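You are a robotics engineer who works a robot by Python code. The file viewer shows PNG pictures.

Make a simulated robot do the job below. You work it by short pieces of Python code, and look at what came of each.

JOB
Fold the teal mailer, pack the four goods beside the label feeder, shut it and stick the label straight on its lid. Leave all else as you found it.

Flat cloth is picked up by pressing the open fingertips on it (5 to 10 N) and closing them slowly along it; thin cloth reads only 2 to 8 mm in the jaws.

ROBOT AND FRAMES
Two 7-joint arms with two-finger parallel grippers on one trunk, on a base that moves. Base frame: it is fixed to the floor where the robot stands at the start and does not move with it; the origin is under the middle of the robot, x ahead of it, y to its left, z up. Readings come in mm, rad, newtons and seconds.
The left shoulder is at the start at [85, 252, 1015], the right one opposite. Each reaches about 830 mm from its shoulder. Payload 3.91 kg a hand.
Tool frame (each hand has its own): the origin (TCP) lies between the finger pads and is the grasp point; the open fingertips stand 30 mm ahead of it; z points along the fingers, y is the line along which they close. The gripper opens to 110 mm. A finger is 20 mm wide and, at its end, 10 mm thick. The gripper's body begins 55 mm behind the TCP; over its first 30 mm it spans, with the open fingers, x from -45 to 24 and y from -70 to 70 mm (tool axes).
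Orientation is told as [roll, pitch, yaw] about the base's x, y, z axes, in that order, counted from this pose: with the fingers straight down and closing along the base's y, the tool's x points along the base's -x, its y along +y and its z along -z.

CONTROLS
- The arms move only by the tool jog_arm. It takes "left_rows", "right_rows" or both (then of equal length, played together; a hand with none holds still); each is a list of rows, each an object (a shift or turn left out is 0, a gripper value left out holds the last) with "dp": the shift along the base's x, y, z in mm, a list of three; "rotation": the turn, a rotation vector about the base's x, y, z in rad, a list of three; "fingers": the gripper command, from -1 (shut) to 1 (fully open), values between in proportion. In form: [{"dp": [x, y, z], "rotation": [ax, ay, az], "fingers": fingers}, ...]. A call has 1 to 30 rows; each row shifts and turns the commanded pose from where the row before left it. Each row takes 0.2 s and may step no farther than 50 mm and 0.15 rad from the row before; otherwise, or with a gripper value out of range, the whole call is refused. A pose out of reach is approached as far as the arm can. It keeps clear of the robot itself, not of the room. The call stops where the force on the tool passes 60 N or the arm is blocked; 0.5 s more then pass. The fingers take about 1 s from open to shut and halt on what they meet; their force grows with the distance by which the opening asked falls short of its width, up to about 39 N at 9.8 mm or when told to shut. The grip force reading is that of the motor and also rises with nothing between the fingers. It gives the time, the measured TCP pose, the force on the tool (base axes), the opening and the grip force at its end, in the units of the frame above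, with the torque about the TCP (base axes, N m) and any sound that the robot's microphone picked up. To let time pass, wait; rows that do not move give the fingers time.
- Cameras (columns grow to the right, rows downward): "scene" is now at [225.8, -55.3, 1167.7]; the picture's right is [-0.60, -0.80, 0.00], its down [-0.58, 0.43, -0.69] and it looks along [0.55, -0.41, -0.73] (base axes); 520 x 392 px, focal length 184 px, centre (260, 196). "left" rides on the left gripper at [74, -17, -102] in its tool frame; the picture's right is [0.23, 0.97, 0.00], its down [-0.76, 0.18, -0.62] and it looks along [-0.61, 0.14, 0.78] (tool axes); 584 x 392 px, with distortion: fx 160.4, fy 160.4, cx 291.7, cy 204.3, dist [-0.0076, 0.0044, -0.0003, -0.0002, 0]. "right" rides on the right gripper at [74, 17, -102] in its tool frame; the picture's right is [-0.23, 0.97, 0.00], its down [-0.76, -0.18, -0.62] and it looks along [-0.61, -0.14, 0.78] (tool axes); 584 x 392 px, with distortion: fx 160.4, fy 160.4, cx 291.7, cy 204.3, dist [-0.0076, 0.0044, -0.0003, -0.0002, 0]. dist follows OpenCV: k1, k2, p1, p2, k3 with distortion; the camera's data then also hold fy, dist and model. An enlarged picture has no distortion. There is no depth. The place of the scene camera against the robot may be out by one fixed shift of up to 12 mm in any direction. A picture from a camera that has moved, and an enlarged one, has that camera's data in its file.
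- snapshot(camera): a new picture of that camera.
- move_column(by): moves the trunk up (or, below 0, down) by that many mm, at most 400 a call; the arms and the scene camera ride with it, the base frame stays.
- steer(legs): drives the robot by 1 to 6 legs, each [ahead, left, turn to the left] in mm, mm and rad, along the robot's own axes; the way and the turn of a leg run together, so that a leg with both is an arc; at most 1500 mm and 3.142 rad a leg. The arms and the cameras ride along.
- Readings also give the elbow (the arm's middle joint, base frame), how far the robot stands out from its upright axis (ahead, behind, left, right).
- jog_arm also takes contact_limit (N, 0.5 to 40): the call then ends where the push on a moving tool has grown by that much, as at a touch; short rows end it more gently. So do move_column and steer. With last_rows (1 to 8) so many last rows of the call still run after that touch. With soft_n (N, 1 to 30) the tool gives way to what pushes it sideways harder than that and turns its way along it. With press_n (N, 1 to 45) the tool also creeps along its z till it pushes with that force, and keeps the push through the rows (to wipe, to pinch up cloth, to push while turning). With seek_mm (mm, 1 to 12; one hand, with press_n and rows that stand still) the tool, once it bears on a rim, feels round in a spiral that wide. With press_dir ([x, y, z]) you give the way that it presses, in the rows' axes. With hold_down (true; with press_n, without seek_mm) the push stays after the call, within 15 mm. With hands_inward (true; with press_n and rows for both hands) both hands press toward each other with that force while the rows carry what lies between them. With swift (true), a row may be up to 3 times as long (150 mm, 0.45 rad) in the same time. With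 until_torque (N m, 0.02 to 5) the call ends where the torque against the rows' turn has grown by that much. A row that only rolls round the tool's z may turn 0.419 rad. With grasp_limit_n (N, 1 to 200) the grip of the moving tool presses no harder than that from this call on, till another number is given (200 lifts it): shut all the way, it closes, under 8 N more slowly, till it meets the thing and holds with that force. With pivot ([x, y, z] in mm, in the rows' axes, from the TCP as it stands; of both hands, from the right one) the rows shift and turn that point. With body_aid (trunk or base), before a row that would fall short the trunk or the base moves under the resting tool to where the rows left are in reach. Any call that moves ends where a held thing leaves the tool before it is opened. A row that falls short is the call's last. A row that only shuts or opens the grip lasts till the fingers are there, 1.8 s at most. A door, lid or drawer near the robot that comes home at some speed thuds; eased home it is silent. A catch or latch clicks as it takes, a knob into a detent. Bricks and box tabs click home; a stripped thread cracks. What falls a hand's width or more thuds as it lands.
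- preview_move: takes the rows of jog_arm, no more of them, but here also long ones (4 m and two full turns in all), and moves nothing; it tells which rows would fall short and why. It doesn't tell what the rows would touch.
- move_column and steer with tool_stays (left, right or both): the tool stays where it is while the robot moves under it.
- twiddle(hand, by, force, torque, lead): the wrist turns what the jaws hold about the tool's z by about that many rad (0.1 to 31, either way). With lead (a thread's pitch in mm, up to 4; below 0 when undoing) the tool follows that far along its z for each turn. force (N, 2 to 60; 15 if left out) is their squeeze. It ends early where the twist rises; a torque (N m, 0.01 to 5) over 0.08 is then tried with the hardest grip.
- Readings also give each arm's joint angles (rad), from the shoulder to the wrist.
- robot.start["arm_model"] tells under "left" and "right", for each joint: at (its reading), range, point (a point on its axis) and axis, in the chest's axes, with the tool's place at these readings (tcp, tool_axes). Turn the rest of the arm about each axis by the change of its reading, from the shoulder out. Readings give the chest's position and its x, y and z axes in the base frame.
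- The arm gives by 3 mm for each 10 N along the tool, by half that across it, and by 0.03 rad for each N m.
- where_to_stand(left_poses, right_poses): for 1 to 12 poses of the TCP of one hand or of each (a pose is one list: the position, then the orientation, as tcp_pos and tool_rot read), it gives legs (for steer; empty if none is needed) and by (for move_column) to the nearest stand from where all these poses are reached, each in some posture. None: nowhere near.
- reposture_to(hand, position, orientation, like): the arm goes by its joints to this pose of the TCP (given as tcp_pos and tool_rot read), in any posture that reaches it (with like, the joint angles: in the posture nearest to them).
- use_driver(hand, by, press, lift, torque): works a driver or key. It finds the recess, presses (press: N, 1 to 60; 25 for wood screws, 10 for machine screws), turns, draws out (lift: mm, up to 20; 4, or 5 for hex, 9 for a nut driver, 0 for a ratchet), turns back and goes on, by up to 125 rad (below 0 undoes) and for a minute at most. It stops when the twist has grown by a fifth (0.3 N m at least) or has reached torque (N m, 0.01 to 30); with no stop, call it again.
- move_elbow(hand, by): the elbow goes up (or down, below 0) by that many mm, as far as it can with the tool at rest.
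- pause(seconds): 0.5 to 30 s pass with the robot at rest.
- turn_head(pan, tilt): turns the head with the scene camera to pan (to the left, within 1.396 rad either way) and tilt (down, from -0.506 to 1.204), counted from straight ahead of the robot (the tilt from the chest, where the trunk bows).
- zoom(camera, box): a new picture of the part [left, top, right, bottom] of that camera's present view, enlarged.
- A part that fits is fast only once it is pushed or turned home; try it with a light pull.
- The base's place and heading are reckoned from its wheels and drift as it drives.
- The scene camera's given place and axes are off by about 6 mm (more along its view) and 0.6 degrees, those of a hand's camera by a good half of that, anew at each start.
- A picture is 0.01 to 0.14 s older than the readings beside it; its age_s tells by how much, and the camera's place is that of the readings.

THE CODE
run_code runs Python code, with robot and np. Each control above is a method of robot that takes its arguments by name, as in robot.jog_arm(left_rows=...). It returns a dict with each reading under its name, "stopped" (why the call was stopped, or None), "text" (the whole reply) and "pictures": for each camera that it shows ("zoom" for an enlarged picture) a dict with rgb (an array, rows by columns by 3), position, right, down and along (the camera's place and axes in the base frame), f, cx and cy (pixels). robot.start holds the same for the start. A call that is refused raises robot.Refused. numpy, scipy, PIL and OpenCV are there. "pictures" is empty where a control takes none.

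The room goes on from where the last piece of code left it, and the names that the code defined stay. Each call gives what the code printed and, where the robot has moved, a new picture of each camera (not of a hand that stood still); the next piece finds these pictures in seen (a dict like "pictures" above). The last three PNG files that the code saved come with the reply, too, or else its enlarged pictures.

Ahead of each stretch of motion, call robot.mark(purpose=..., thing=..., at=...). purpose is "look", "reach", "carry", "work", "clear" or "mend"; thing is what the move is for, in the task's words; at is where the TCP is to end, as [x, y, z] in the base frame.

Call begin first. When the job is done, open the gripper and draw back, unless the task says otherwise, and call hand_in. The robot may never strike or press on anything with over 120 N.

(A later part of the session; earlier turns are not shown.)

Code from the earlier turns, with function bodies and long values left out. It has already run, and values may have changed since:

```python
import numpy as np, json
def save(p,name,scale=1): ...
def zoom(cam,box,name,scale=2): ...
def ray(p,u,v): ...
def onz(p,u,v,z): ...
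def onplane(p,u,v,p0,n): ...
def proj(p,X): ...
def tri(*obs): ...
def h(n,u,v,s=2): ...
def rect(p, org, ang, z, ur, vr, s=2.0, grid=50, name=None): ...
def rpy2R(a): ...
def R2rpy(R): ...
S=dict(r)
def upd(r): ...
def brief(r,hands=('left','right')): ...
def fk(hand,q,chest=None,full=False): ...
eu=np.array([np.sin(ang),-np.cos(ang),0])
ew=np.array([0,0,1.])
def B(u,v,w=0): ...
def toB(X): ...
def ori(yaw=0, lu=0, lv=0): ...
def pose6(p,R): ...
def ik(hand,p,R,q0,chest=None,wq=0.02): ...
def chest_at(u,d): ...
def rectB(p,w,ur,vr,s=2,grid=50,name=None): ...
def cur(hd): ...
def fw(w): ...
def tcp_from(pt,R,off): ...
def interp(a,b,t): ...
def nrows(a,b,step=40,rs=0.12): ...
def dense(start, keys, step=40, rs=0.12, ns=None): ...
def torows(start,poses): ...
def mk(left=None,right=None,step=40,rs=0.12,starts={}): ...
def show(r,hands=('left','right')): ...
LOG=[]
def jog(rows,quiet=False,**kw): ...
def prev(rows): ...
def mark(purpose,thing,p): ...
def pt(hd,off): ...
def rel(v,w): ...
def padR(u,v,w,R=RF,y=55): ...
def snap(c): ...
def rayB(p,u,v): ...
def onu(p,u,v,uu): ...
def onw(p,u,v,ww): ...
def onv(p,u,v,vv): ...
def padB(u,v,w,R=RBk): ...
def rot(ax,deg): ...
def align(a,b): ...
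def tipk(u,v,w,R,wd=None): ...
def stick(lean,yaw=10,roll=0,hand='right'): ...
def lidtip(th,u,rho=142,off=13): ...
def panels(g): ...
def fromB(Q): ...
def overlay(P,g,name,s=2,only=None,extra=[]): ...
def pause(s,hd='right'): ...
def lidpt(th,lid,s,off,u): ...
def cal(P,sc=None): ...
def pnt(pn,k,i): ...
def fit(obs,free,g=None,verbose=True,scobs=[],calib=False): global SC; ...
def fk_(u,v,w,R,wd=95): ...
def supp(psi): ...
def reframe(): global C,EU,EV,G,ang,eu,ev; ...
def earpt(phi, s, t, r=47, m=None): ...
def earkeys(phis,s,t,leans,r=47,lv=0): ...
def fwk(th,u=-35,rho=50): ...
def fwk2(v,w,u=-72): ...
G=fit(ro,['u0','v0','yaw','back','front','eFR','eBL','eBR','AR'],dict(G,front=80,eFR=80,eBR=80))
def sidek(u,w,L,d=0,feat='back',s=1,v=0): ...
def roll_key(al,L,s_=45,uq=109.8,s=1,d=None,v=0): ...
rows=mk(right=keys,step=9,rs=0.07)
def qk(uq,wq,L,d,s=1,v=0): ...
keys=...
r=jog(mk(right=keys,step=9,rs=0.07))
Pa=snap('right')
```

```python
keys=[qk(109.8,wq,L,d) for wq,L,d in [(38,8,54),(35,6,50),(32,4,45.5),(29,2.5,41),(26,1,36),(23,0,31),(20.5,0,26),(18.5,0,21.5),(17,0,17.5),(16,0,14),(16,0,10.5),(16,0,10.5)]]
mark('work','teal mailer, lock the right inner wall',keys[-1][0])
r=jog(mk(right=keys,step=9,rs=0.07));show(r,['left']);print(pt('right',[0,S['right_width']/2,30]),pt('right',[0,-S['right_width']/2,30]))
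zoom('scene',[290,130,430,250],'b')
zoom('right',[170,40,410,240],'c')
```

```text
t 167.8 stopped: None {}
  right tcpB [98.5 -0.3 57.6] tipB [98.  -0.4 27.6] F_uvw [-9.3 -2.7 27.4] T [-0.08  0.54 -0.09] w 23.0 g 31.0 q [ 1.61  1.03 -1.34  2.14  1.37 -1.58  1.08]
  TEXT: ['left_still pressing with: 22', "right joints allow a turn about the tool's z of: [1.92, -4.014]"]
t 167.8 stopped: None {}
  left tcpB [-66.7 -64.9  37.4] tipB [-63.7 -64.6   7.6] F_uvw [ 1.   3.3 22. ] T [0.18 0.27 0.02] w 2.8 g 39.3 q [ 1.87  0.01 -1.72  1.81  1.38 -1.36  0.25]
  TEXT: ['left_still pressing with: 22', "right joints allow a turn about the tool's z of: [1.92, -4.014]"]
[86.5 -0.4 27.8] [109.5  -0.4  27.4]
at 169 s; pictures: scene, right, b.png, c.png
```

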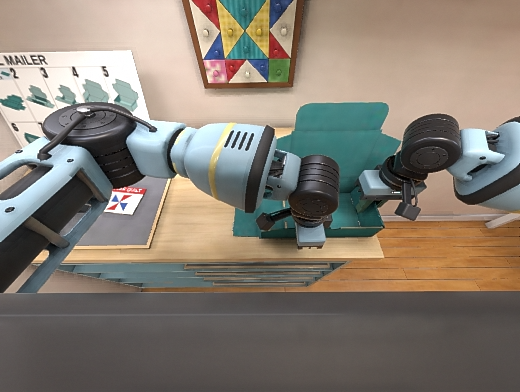

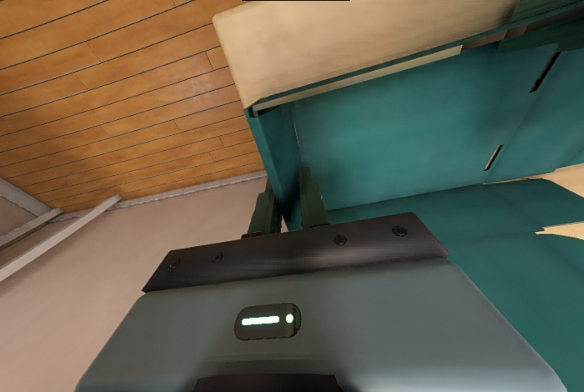

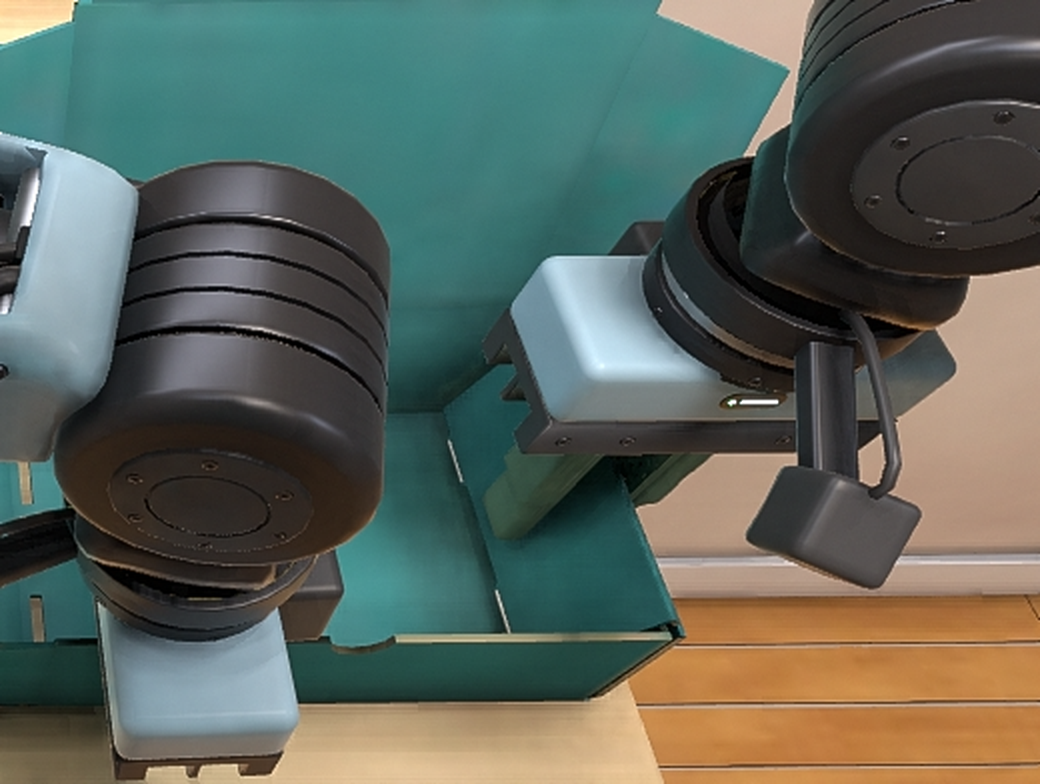

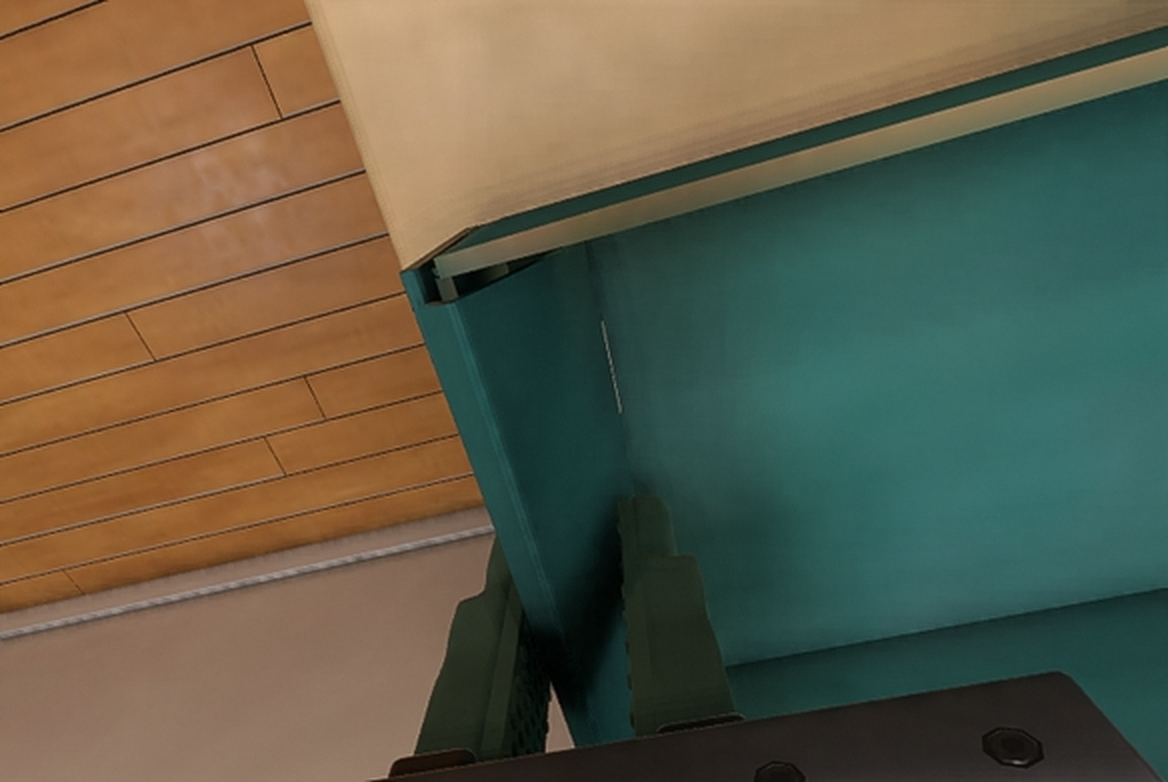

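```python
st=keys[-1]
keys=[qk(110.5,22,0,24),qk(110.5,19,0,31),qk(110.5,13,0,35),qk(110.5,8,0,38.5),qk(110.5,4.5,0,38.5)]
mark('mend','teal mailer, right inner wall',keys[-1][0])
r=jog(mk(right=keys,step=12,starts={'right':st}));print(pt('right',[0,S['right_width']/2,30]),pt('right',[0,-S['right_width']/2,30]))
zoom('scene',[290,130,430,250],'b')
zoom('right',[170,40,410,240],'c')
```

```text
t 170.8 stopped: None {}
  right tcpB [91.6  0.3 34.2] tipB [91.6 -0.1  4.2] F_uvw [1.8 0.2 2.7] T [ 0.03 -0.   -0.05] w 38.5 g 1.4 q [ 1.58  0.99 -1.37  2.12  1.32 -1.57  1.11]
  TEXT: ['left_still pressing with: 22', "right joints allow a turn about the tool's z of: [1.92, -4.014]"]
[72.3 -0.1  4.2] [ 1.108e+02 -1.000e-01  4.200e+00]
at 171 s; pictures: scene, right, b.png, c.png
```

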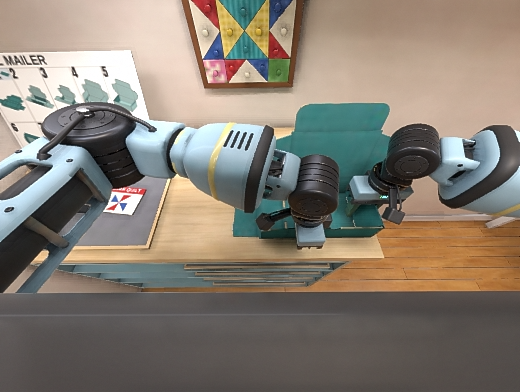

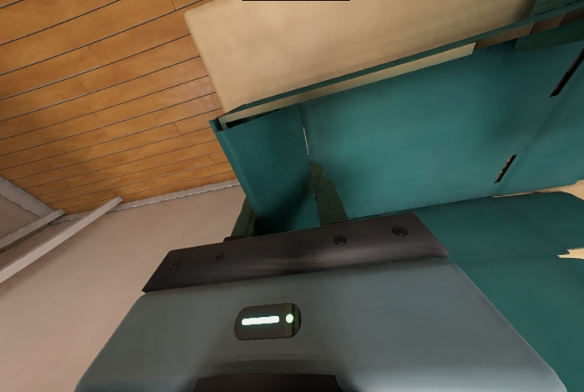

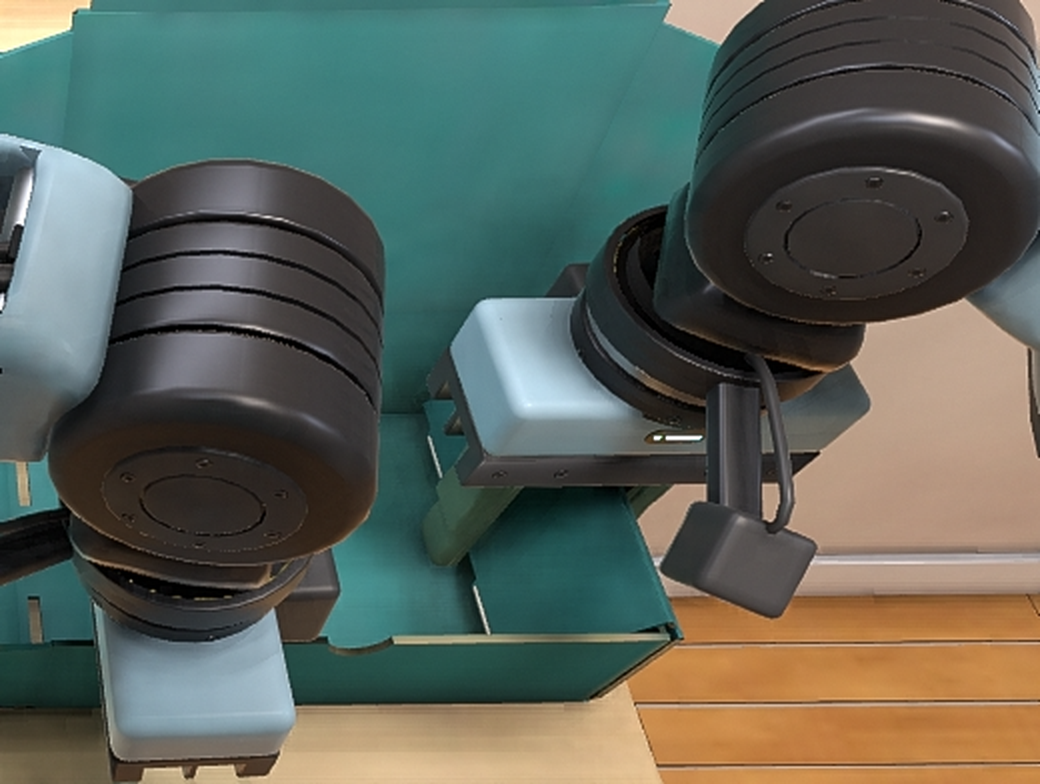

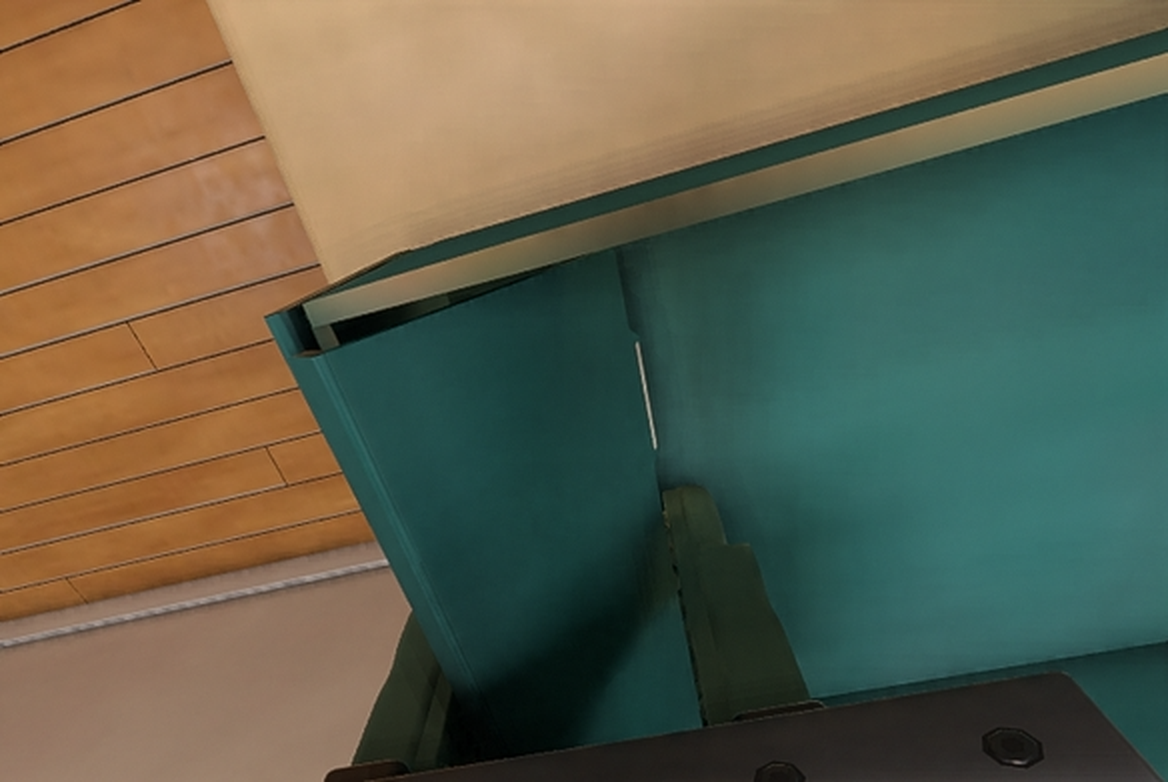

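```python
import inspect
Pr=snap('right'); Pl=snap('left'); Ps=snap('scene')
print(keys[-1])
```

```text
(array([ 380.22109782, -500.0374088 ,  885.5       ]), array([[-0.96934275,  0.24571251,  0.        ],
       [ 0.24571251,  0.96934275,  0.        ],
       [ 0.        ,  0.        , -1.        ]]), 38.5)
at 171 s; pictures: none, as the robot has not moved
```

```python
save(Pr,'r.png',2); save(Pl,'l.png',2); save(Ps,'s.png',2)
print(cur('right'),cur('left'))
print(pt('right',[0,0,30]), pt('left',[0,0,30]))
```

```text
(array([ 380.4, -500.4,  885.2]), array([[-0.96932338,  0.24545292, -0.01284737],
       [ 0.2454449 ,  0.969408  ,  0.00222156],
       [ 0.01299963, -0.00099992, -0.999915  ]])) (array([ 356.3, -331.1,  888.4]), array([[ 0.24443579,  0.96952046, -0.01676984],
       [ 0.96451254, -0.24488103, -0.09873624],
       [-0.09983342,  0.00795995, -0.99497233]]))
[91.6 -0.1  4.2] [-63.6 -64.5   7.6]
at 171 s; pictures: r.png, l.png, s.png
```

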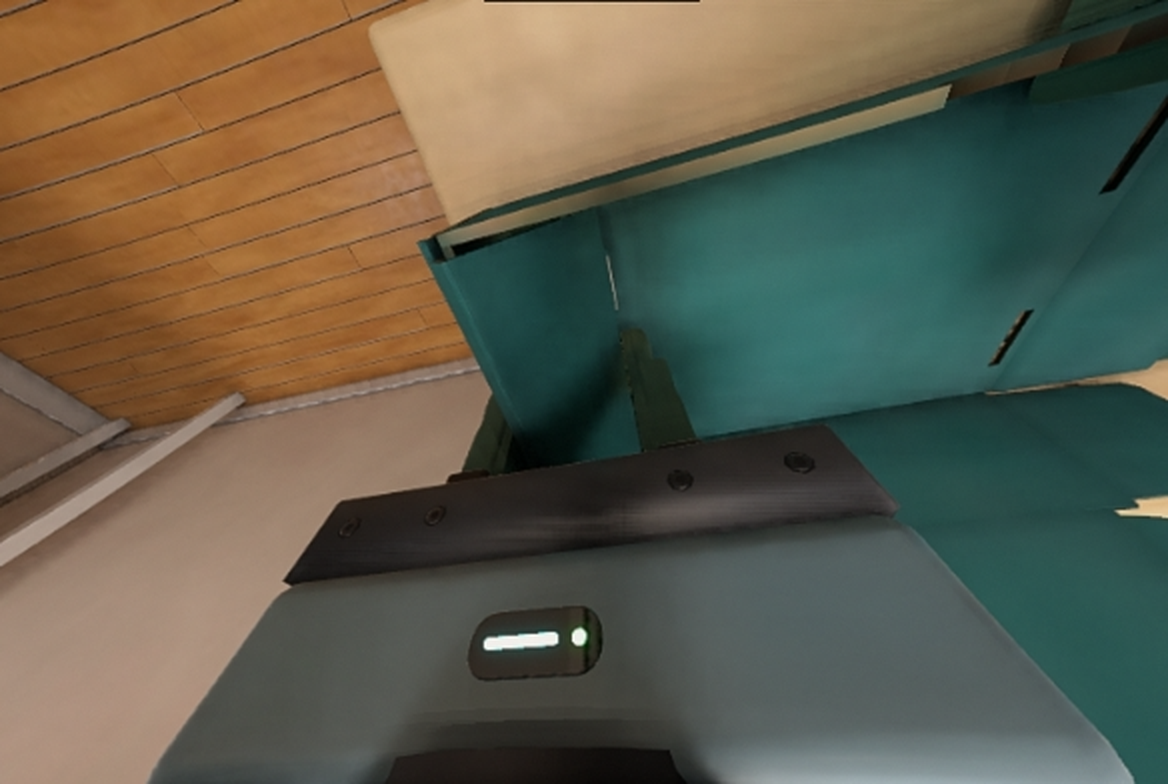

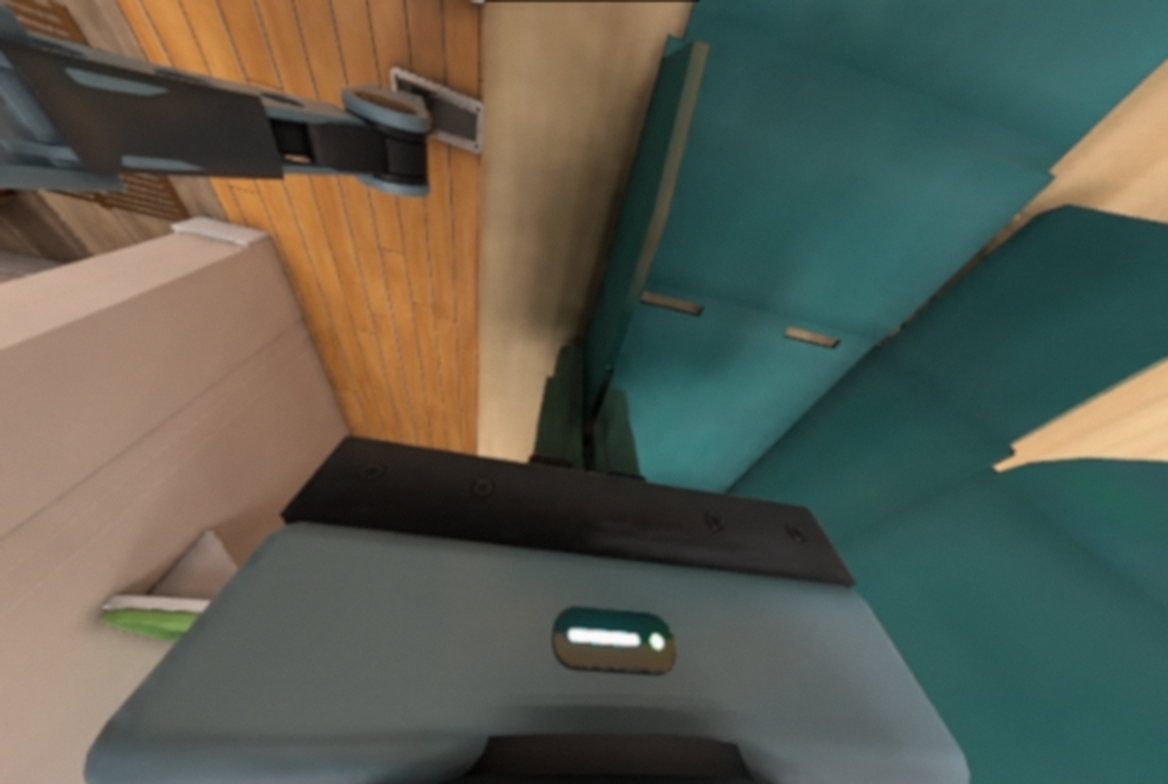

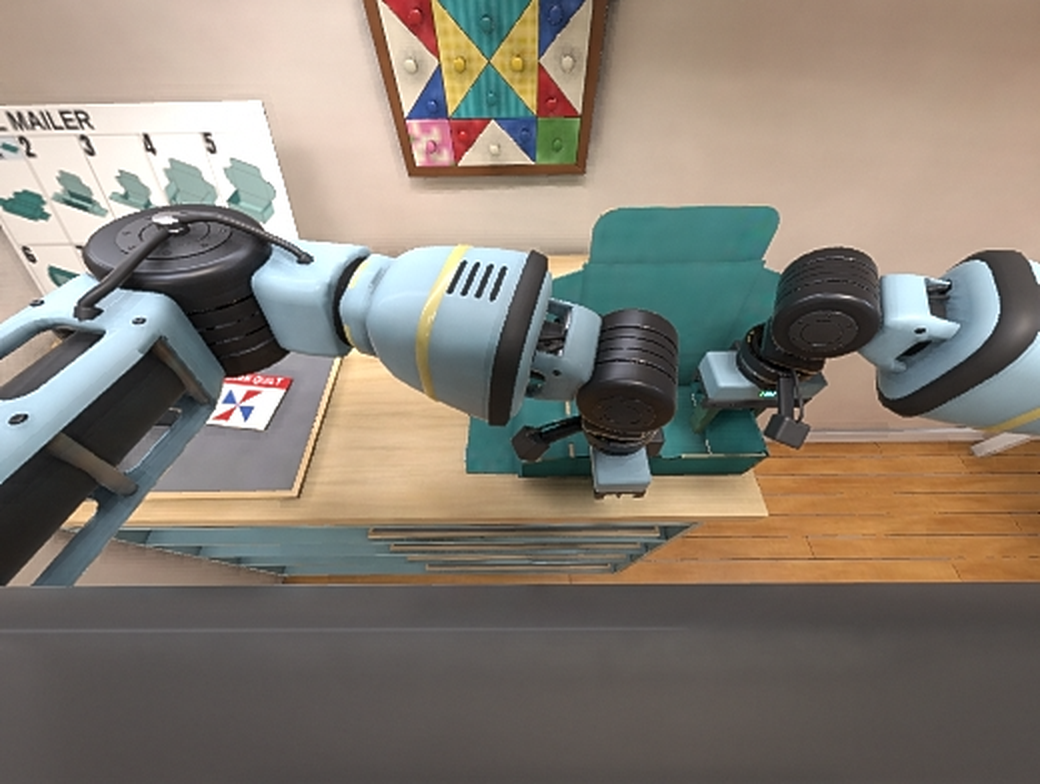

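```python
k0=keys[-1]
keys=[qk(110.3,4.7,0,34.5),qk(110.0,5.0,0,30.5),qk(109.8,5.2,0,26.5),qk(109.6,5.4,0,22.5)]
mark('work','teal mailer right inner wall',keys[-1][0])
rows=mk(right=keys,starts={'right':k0})
print(rows)
r=jog(rows)
Pr=snap('right'); save(Pr,'r.png',2)
```

```text
{'right_rows': [{'dp': [-0.442282521785728, -1.7448169448176145, 0.20000000000004547], 'rotation': [0.0, 0.0, 0.0], 'fingers': -0.3727272727272727}, {'dp': [-0.41771127057535296, -1.6478826701056732, 0.2999999999999545], 'rotation': [0.0, 0.0, 0.0], 'fingers': -0.44545454545454544}, {'dp': [-0.442282521785728, -1.7448169448176145, 0.20000000000004547], 'rotation': [0.0, 0.0, 0.0], 'fingers': -0.5181818181818182}, {'dp': [-0.4422825217856712, -1.744816944817785, 0.1999999999999318], 'rotation': [0.0, 0.0, 0.0], 'fingers': -0.5909090909090908}]}
t 172.1 stopped: None {}
  right tcpB [98.2  1.1 33.3] tipB [98.2  0.8  3.3] F_uvw [2.2 1.9 0.2] T [0.04 0.06 0.02] w 23.7 g 4.5 q [ 1.58  1.01 -1.36  2.12  1.31 -1.57  1.09]
  TEXT: ['left_still pressing with: 22', "right joints allow a turn about the tool's z of: [1.92, -4.014]"]
at 172 s; pictures: scene, right, r.png
```

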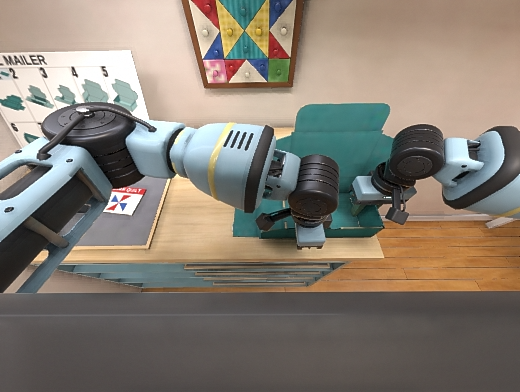

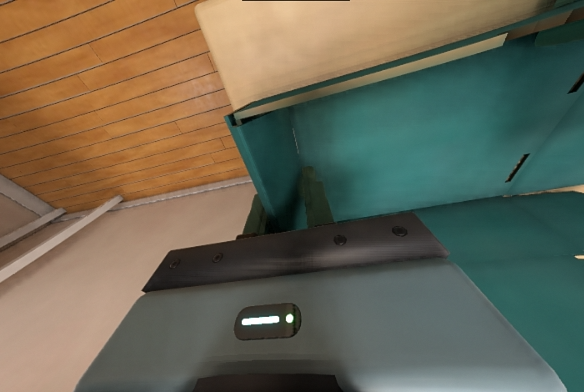

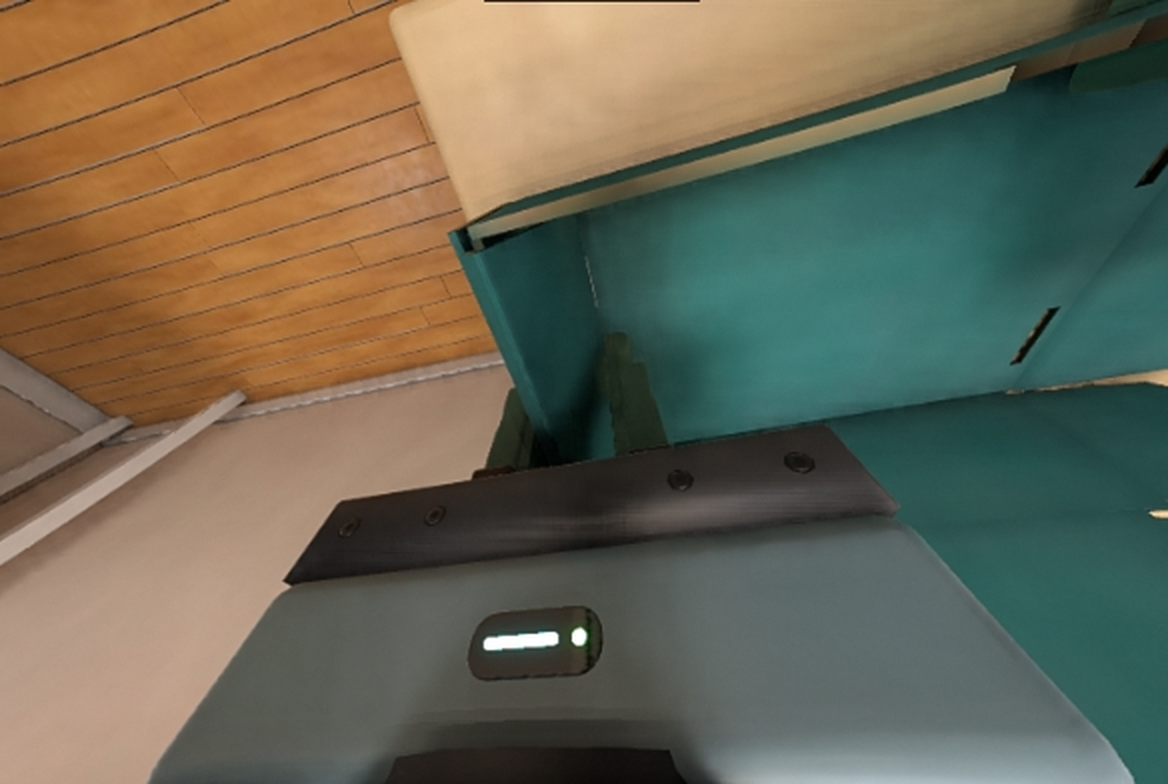

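```python
k0=keys[-1]
keys=[qk(109.4,6.2,0,18.5),qk(109.2,6.8,0,14.5),qk(109.0,7.0,0,10.5),qk(107.5,7.0,0,6.5)]
mark('work','teal mailer right inner wall',keys[-1][0])
rows=mk(right=keys,starts={'right':k0})
r=jog(rows)
Pr=snap('right'); save(Pr,'r.png',2)
z=zoom('right',[200,80,380,240],'z1')
```

```text
t 173.2 stopped: None {}
  right tcpB [103.8   0.4  34.2] tipB [103.9   0.    4.2] F_uvw [ 3.7  0.6 -2.7] T [0.19 0.07 0.01] w 10.1 g 13.4 q [ 1.57  1.02 -1.36  2.12  1.32 -1.56  1.08]
  TEXT: ['left_still pressing with: 22', "right joints allow a turn about the tool's z of: [1.92, -4.014]"]
at 174 s; pictures: scene, right, r.png, z1.png
```

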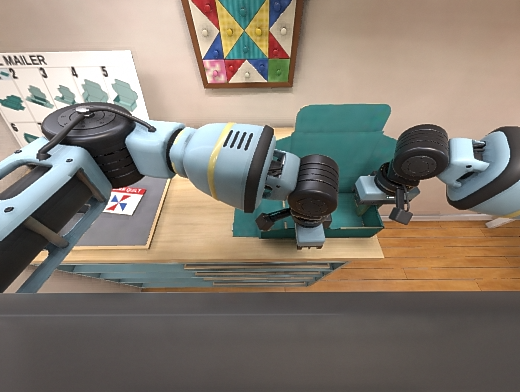

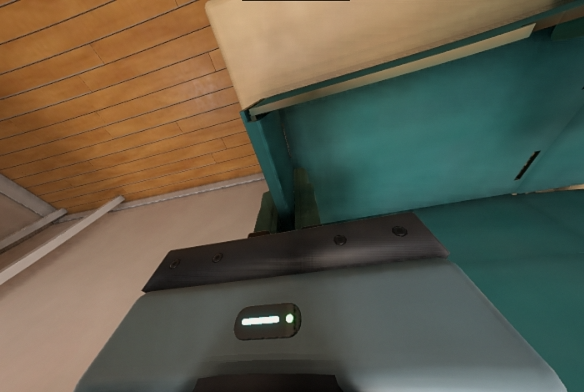

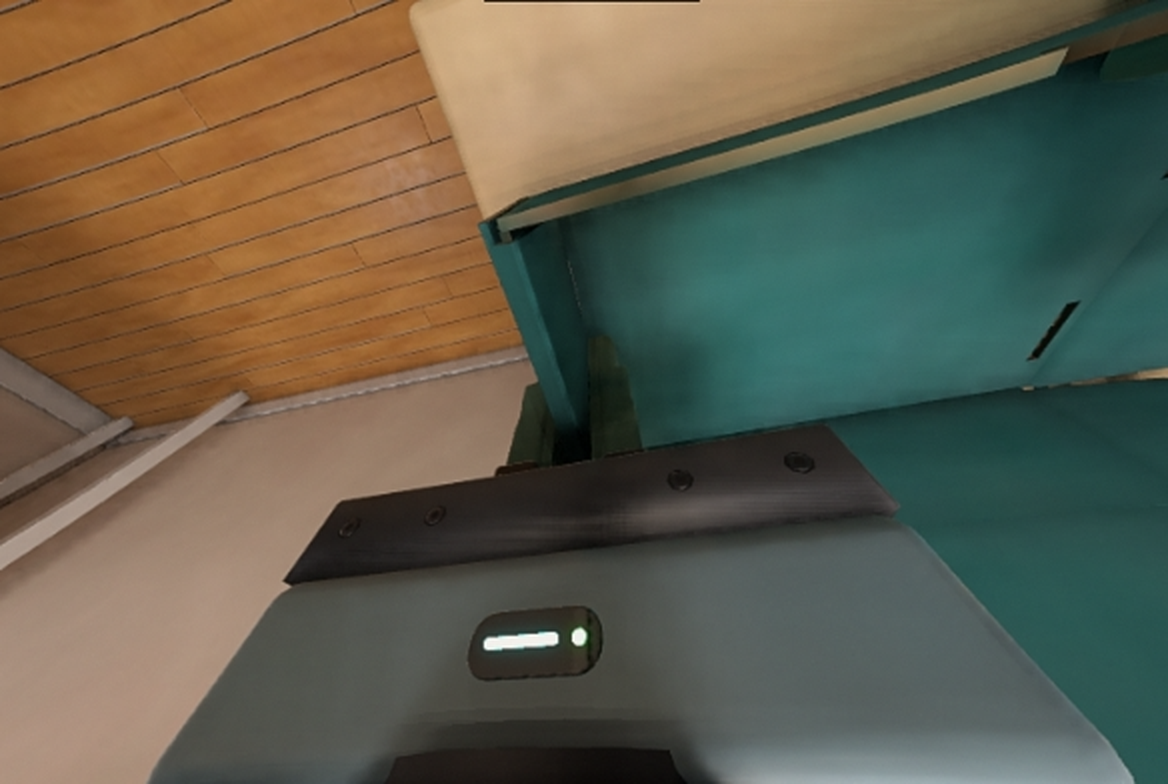

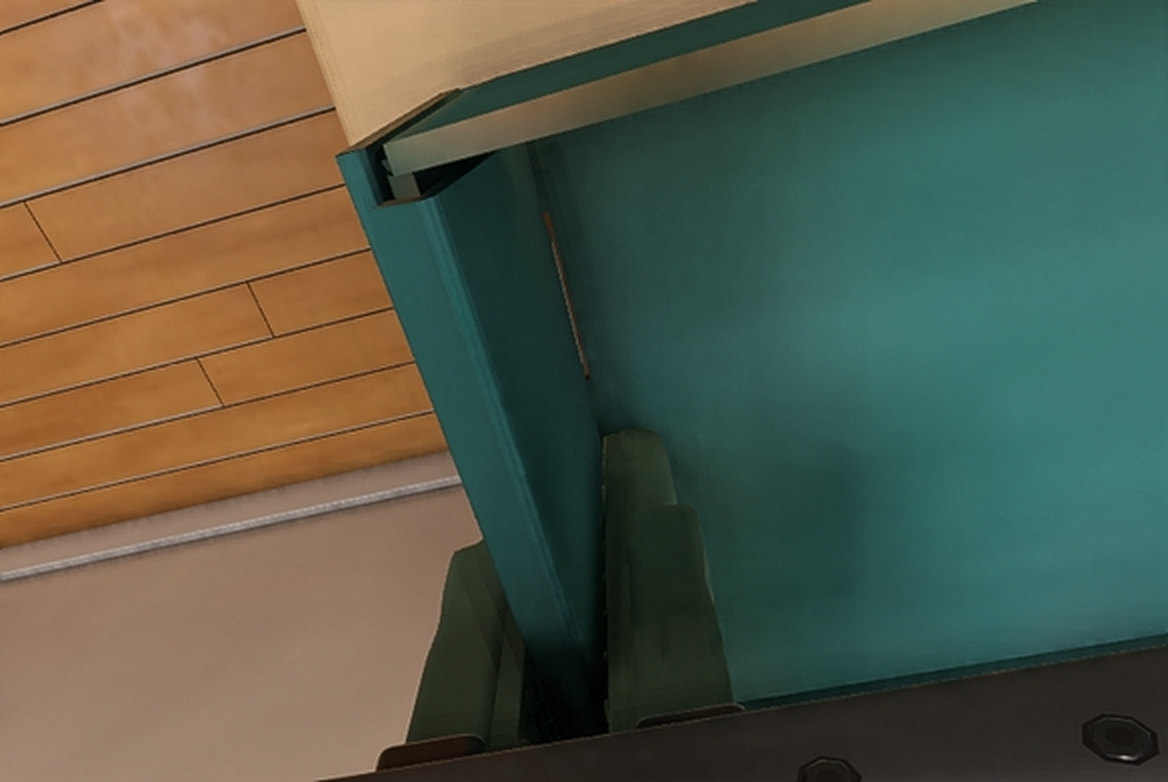

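```python
k0=keys[-1]
k1=(k0[0]+eu*0.3,k0[1],0)
keys=[k1,k1]
mark('work','teal mailer right inner wall',keys[-1][0])
rows=mk(right=keys,starts={'right':k0})
print(rows)
r=jog(rows)
print(r['text'])
z=zoom('right',[200,80,380,240],'z1')
```

```text
{'right_rows': [{'dp': [-0.07371375363095467, -0.2908028241363354, 0.0], 'rotation': [0.0, 0.0, 0.0], 'fingers': -1.0}, {'dp': [0.0, 0.0, 0.0], 'rotation': [0.0, 0.0, 0.0], 'fingers': -1.0}]}
t 174.7 stopped: None {}
  right tcpB [105.    0.3  34.3] tipB [105.1   0.    4.3] F_uvw [ 5.2  1.8 -1. ] T [0.07 0.02 0.01] w 8.3 g 39.0 q [ 1.57  1.03 -1.36  2.13  1.31 -1.56  1.08]
  TEXT: ['left_still pressing with: 22', "right joints allow a turn about the tool's z of: [1.92, -4.014]"]
time_s: 174.7
left_tcp_pos: [356.2, -331.0, 888.4]
left_tool_rot: [0.006, -0.102, -1.82]
left_force: [1.7, 3.5, 23.9]
left_still pressing with: 22
left_ft_torque: [0.07, -0.15, 0.0]
left_width: 2.6
left_grip_force: 38.8
left_joint angles: [1.871, 0.017, -1.721, 1.819, 1.382, -1.356, 0.255]
left_elbow: [481.4, -30.1, 1113.4]
right_tcp_pos: [377.1, -513.4, 885.3]
right_tool_rot: [-0.005, 0.007, -0.251]
right_force: [0.5, -5.5, -1.0]
right_ft_torque: [0.0, -0.07, 0.01]
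right_width: 8.3
right_grip_force: 39.0
right_joint angles: [1.574, 1.026, -1.361, 2.126, 1.312, -1.56, 1.077]
right_elbow: [152.9, -720.6, 1086.0]
right joints allow a turn about the tool's z of: [1.92, -4.014]
trunk travel left (down, up): [-423.0, 91.0]
robot x, y, heading: [46.6, -156.6, -0.252]
stands out: [460.0, 281.0, 310.0, 591.0]
chest position: [84.3, -164.3, 1171.2]
chest axes: [[0.8834, -0.2273, -0.4098], [0.2491, 0.9685, -0.0001], [0.3969, -0.102, 0.9122]]
head pan, tilt: [-0.002, 1.0]
at 175 s; pictures: scene, z1.png
```

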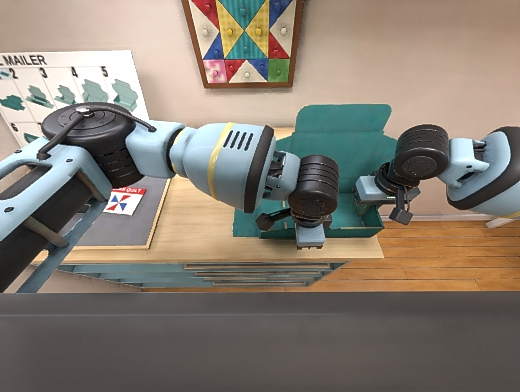

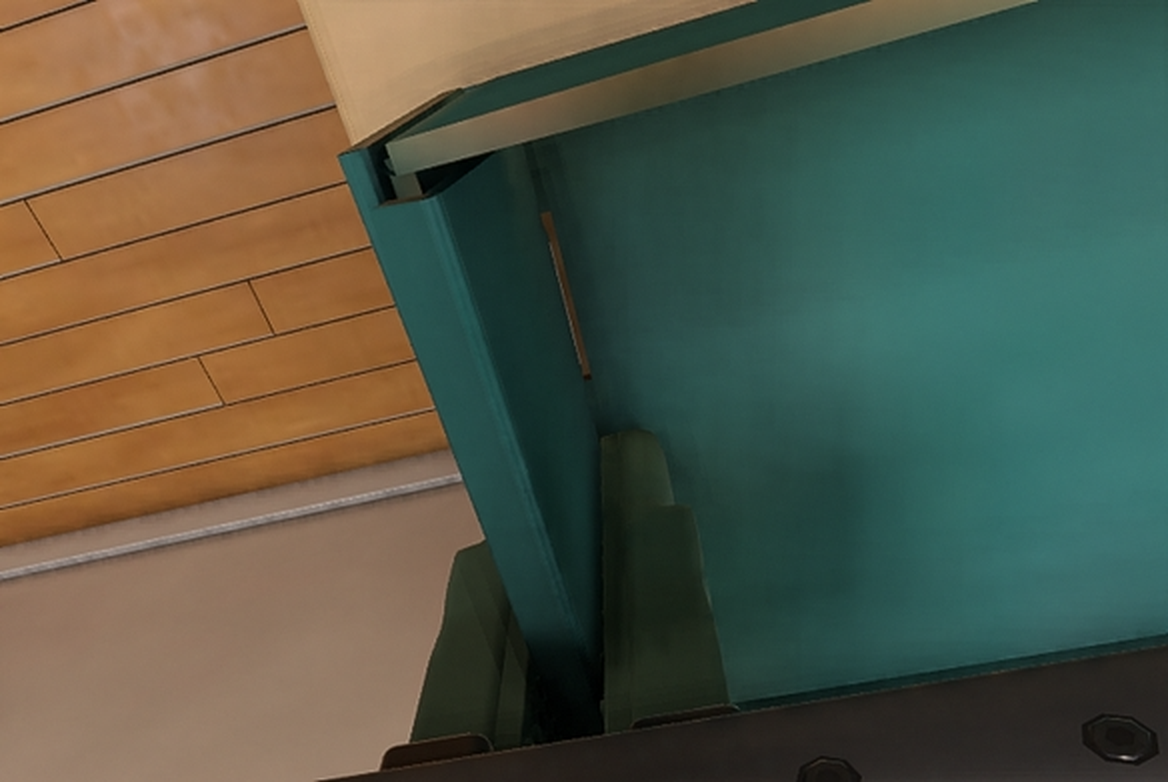

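```python
k0=keys[-1]
mark('work','teal mailer right inner wall',k0[0]-ew*4)
f=6.0/55-1
r=upd(robot.jog_arm(right_rows=[{'fingers':f}]+[{}]*6,press_n=30)); show(r,['right'])
print(r['text'])
z=zoom('right',[200,80,380,240],'z1')
```

```text
t 176.9 stopped: None {}
  right tcpB [104.2   0.7  30.9] tipB [104.2   0.5   0.9] F_uvw [ 8.2 -4.5 30.1] T [-0.09  0.09  0.02] w 9.2 g 10.4 q [ 1.56  1.02 -1.36  2.12  1.31 -1.56  1.07]
  TEXT: ['left_mean force: [4.01, 1.17, 22.95]', 'left_still pressing with: 22', 'right_mean force: [-5.11, -6.87, 29.69]', "right joints allow a turn about the tool's z of: [1.92, -4.014]"]
time_s: 176.9
left_tcp_pos: [356.4, -331.0, 888.4]
left_tool_rot: [0.002, -0.101, -1.821]
left_force: [4.3, 1.5, 22.8]
left_mean force: [4.01, 1.17, 22.95]
left_still pressing with: 22
left_ft_torque: [0.19, 0.03, -0.01]
left_width: 2.6
left_grip_force: 39.3
left_joint angles: [1.869, 0.017, -1.721, 1.81, 1.388, -1.356, 0.246]
left_elbow: [481.4, -30.1, 1113.4]
right_tcp_pos: [377.7, -512.8, 881.9]
right_tool_rot: [0.0, 0.005, -0.249]
right_force: [-6.4, -6.8, 30.1]
right_mean force: [-5.11, -6.87, 29.69]
right_ft_torque: [0.11, 0.06, 0.02]
right_width: 9.2
right_grip_force: 10.4
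right_joint angles: [1.564, 1.025, -1.358, 2.117, 1.307, -1.555, 1.066]
right_elbow: [150.4, -719.9, 1087.7]
right joints allow a turn about the tool's z of: [1.92, -4.014]
trunk travel left (down, up): [-423.0, 91.0]
robot x, y, heading: [46.5, -156.6, -0.252]
stands out: [460.0, 282.0, 310.0, 590.0]
chest position: [83.2, -163.2, 1169.9]
chest axes: [[0.884, -0.2277, -0.4082], [0.2492, 0.9685, -0.0005], [0.3955, -0.1012, 0.9129]]
head pan, tilt: [-0.002, 1.0]
at 177 s; pictures: scene, z1.png
```

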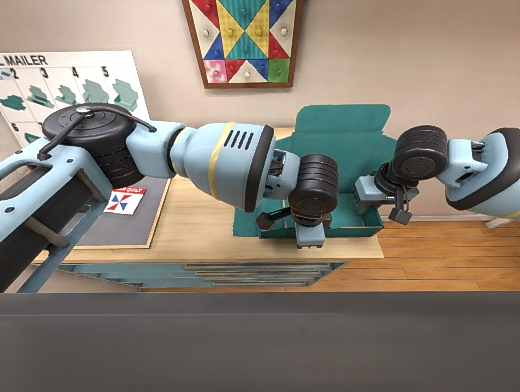

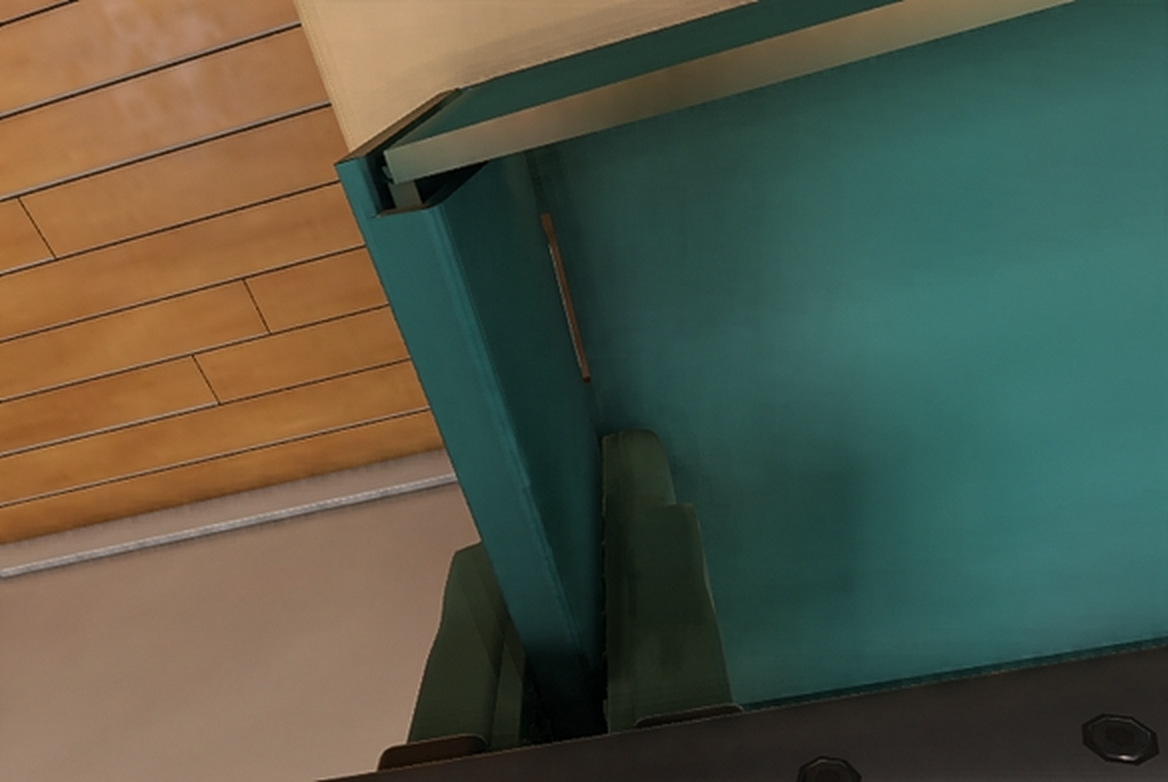

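```python
z=zoom('right',[265,115,325,170],'z1')
z=zoom('right',[230,90,290,140],'z2')
z=zoom('scene',[330,130,420,250],'z3')
```

```text
at 177 s; pictures: z1.png, z2.png, z3.png
```

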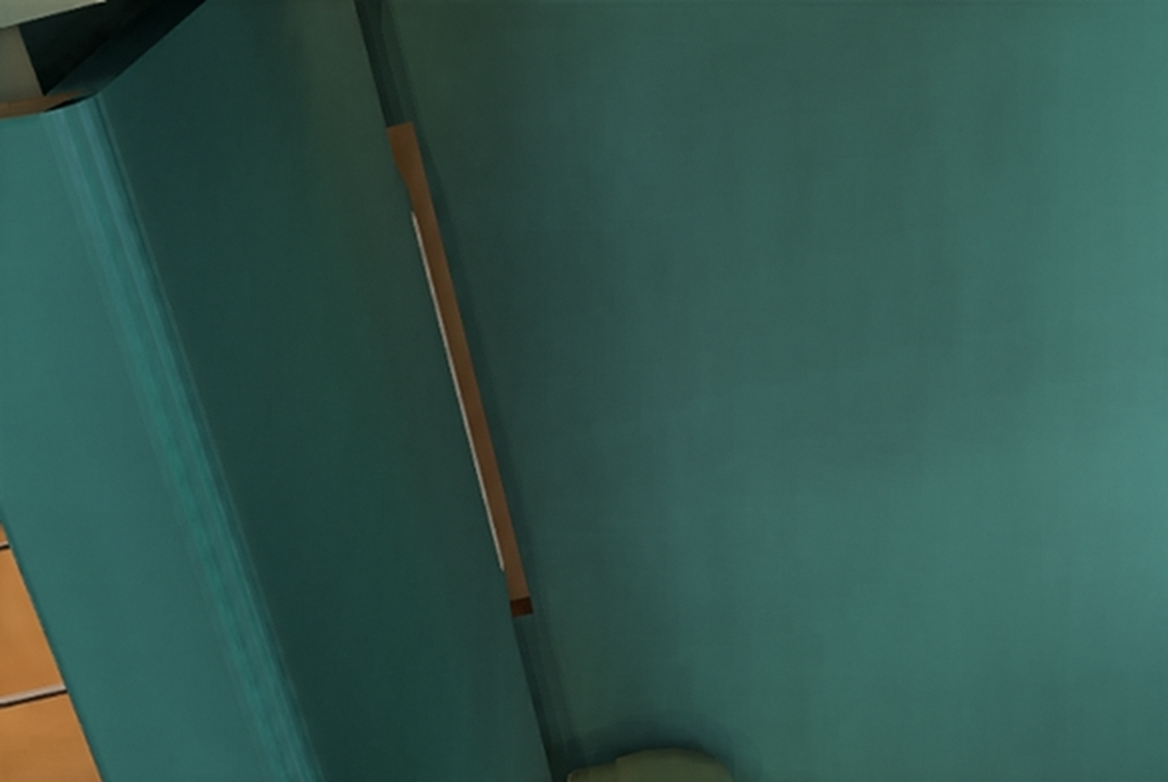

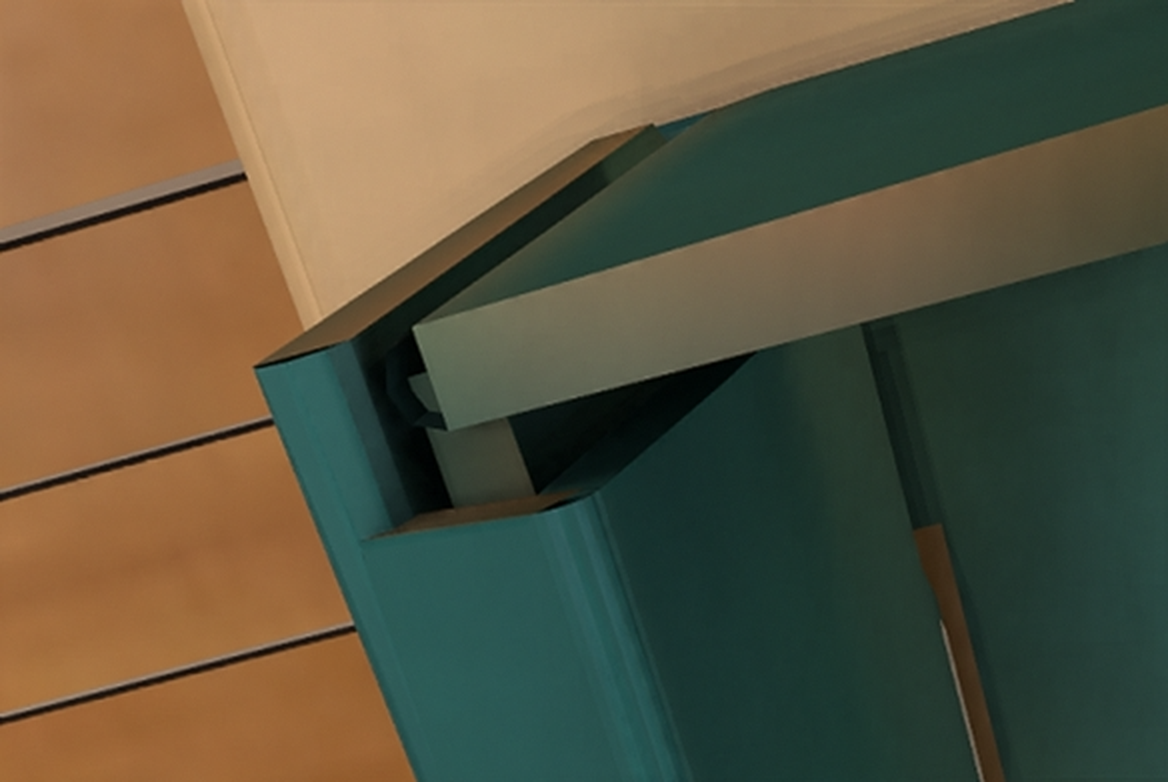

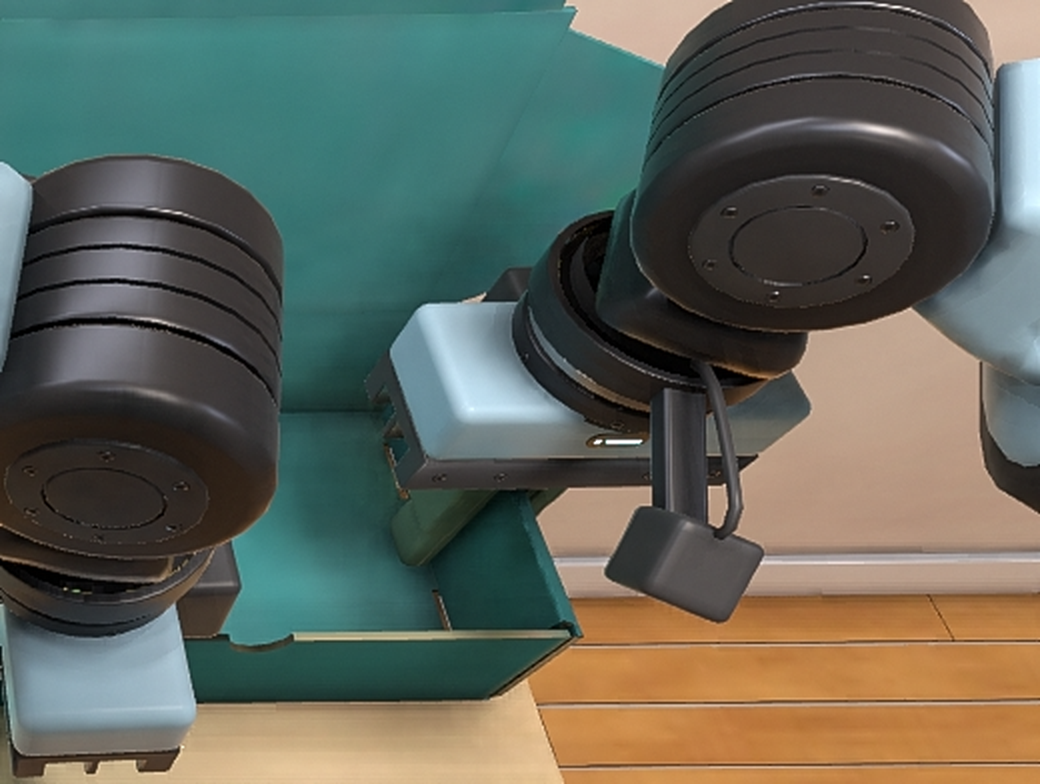

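```python
z=zoom('scene',[362,205,402,240],'z3')
z=zoom('left',[330,130,584,392],'z2')
for l in LOG[-3:]: print(l['time_s'],[k for k in l if k not in('text',)][:60])
```

```text
172.1 ['stopped', 'time_s', 'left_tcp_pos', 'left_tool_rot', 'left_force', 'left_still pressing with', 'left_ft_torque', 'left_width', 'left_grip_force', 'left_joint angles', 'left_elbow', 'right_tcp_pos', 'right_tool_rot', 'right_force', 'right_ft_torque', 'right_width', 'right_grip_force', 'right_joint angles', 'right_elbow', "right joints allow a turn about the tool's z of", 'trunk travel left (down, up)', 'robot x, y, heading', 'stands out', 'chest position', 'chest axes', 'head pan, tilt']
173.2 ['stopped', 'time_s', 'left_tcp_pos', 'left_tool_rot', 'left_force', 'left_still pressing with', 'left_ft_torque', 'left_width', 'left_grip_force', 'left_joint angles', 'left_elbow', 'right_tcp_pos', 'right_tool_rot', 'right_force', 'right_ft_torque', 'right_width', 'right_grip_force', 'right_joint angles', 'right_elbow', "right joints allow a turn about the tool's z of", 'trunk travel left (down, up)', 'robot x, y, heading', 'stands out', 'chest position', 'chest axes', 'head pan, tilt']
174.7 ['stopped', 'time_s', 'left_tcp_pos', 'left_tool_rot', 'left_force', 'left_still pressing with', 'left_ft_torque', 'left_width', 'left_grip_force', 'left_joint angles', 'left_elbow', 'right_tcp_pos', 'right_tool_rot', 'right_force', 'right_ft_torque', 'right_width', 'right_grip_force', 'right_joint angles', 'right_elbow', "right joints allow a turn about the tool's z of", 'trunk travel left (down, up)', 'robot x, y, heading', 'stands out', 'chest position', 'chest axes', 'head pan, tilt']
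at 177 s; pictures: z3.png, z2.png
```

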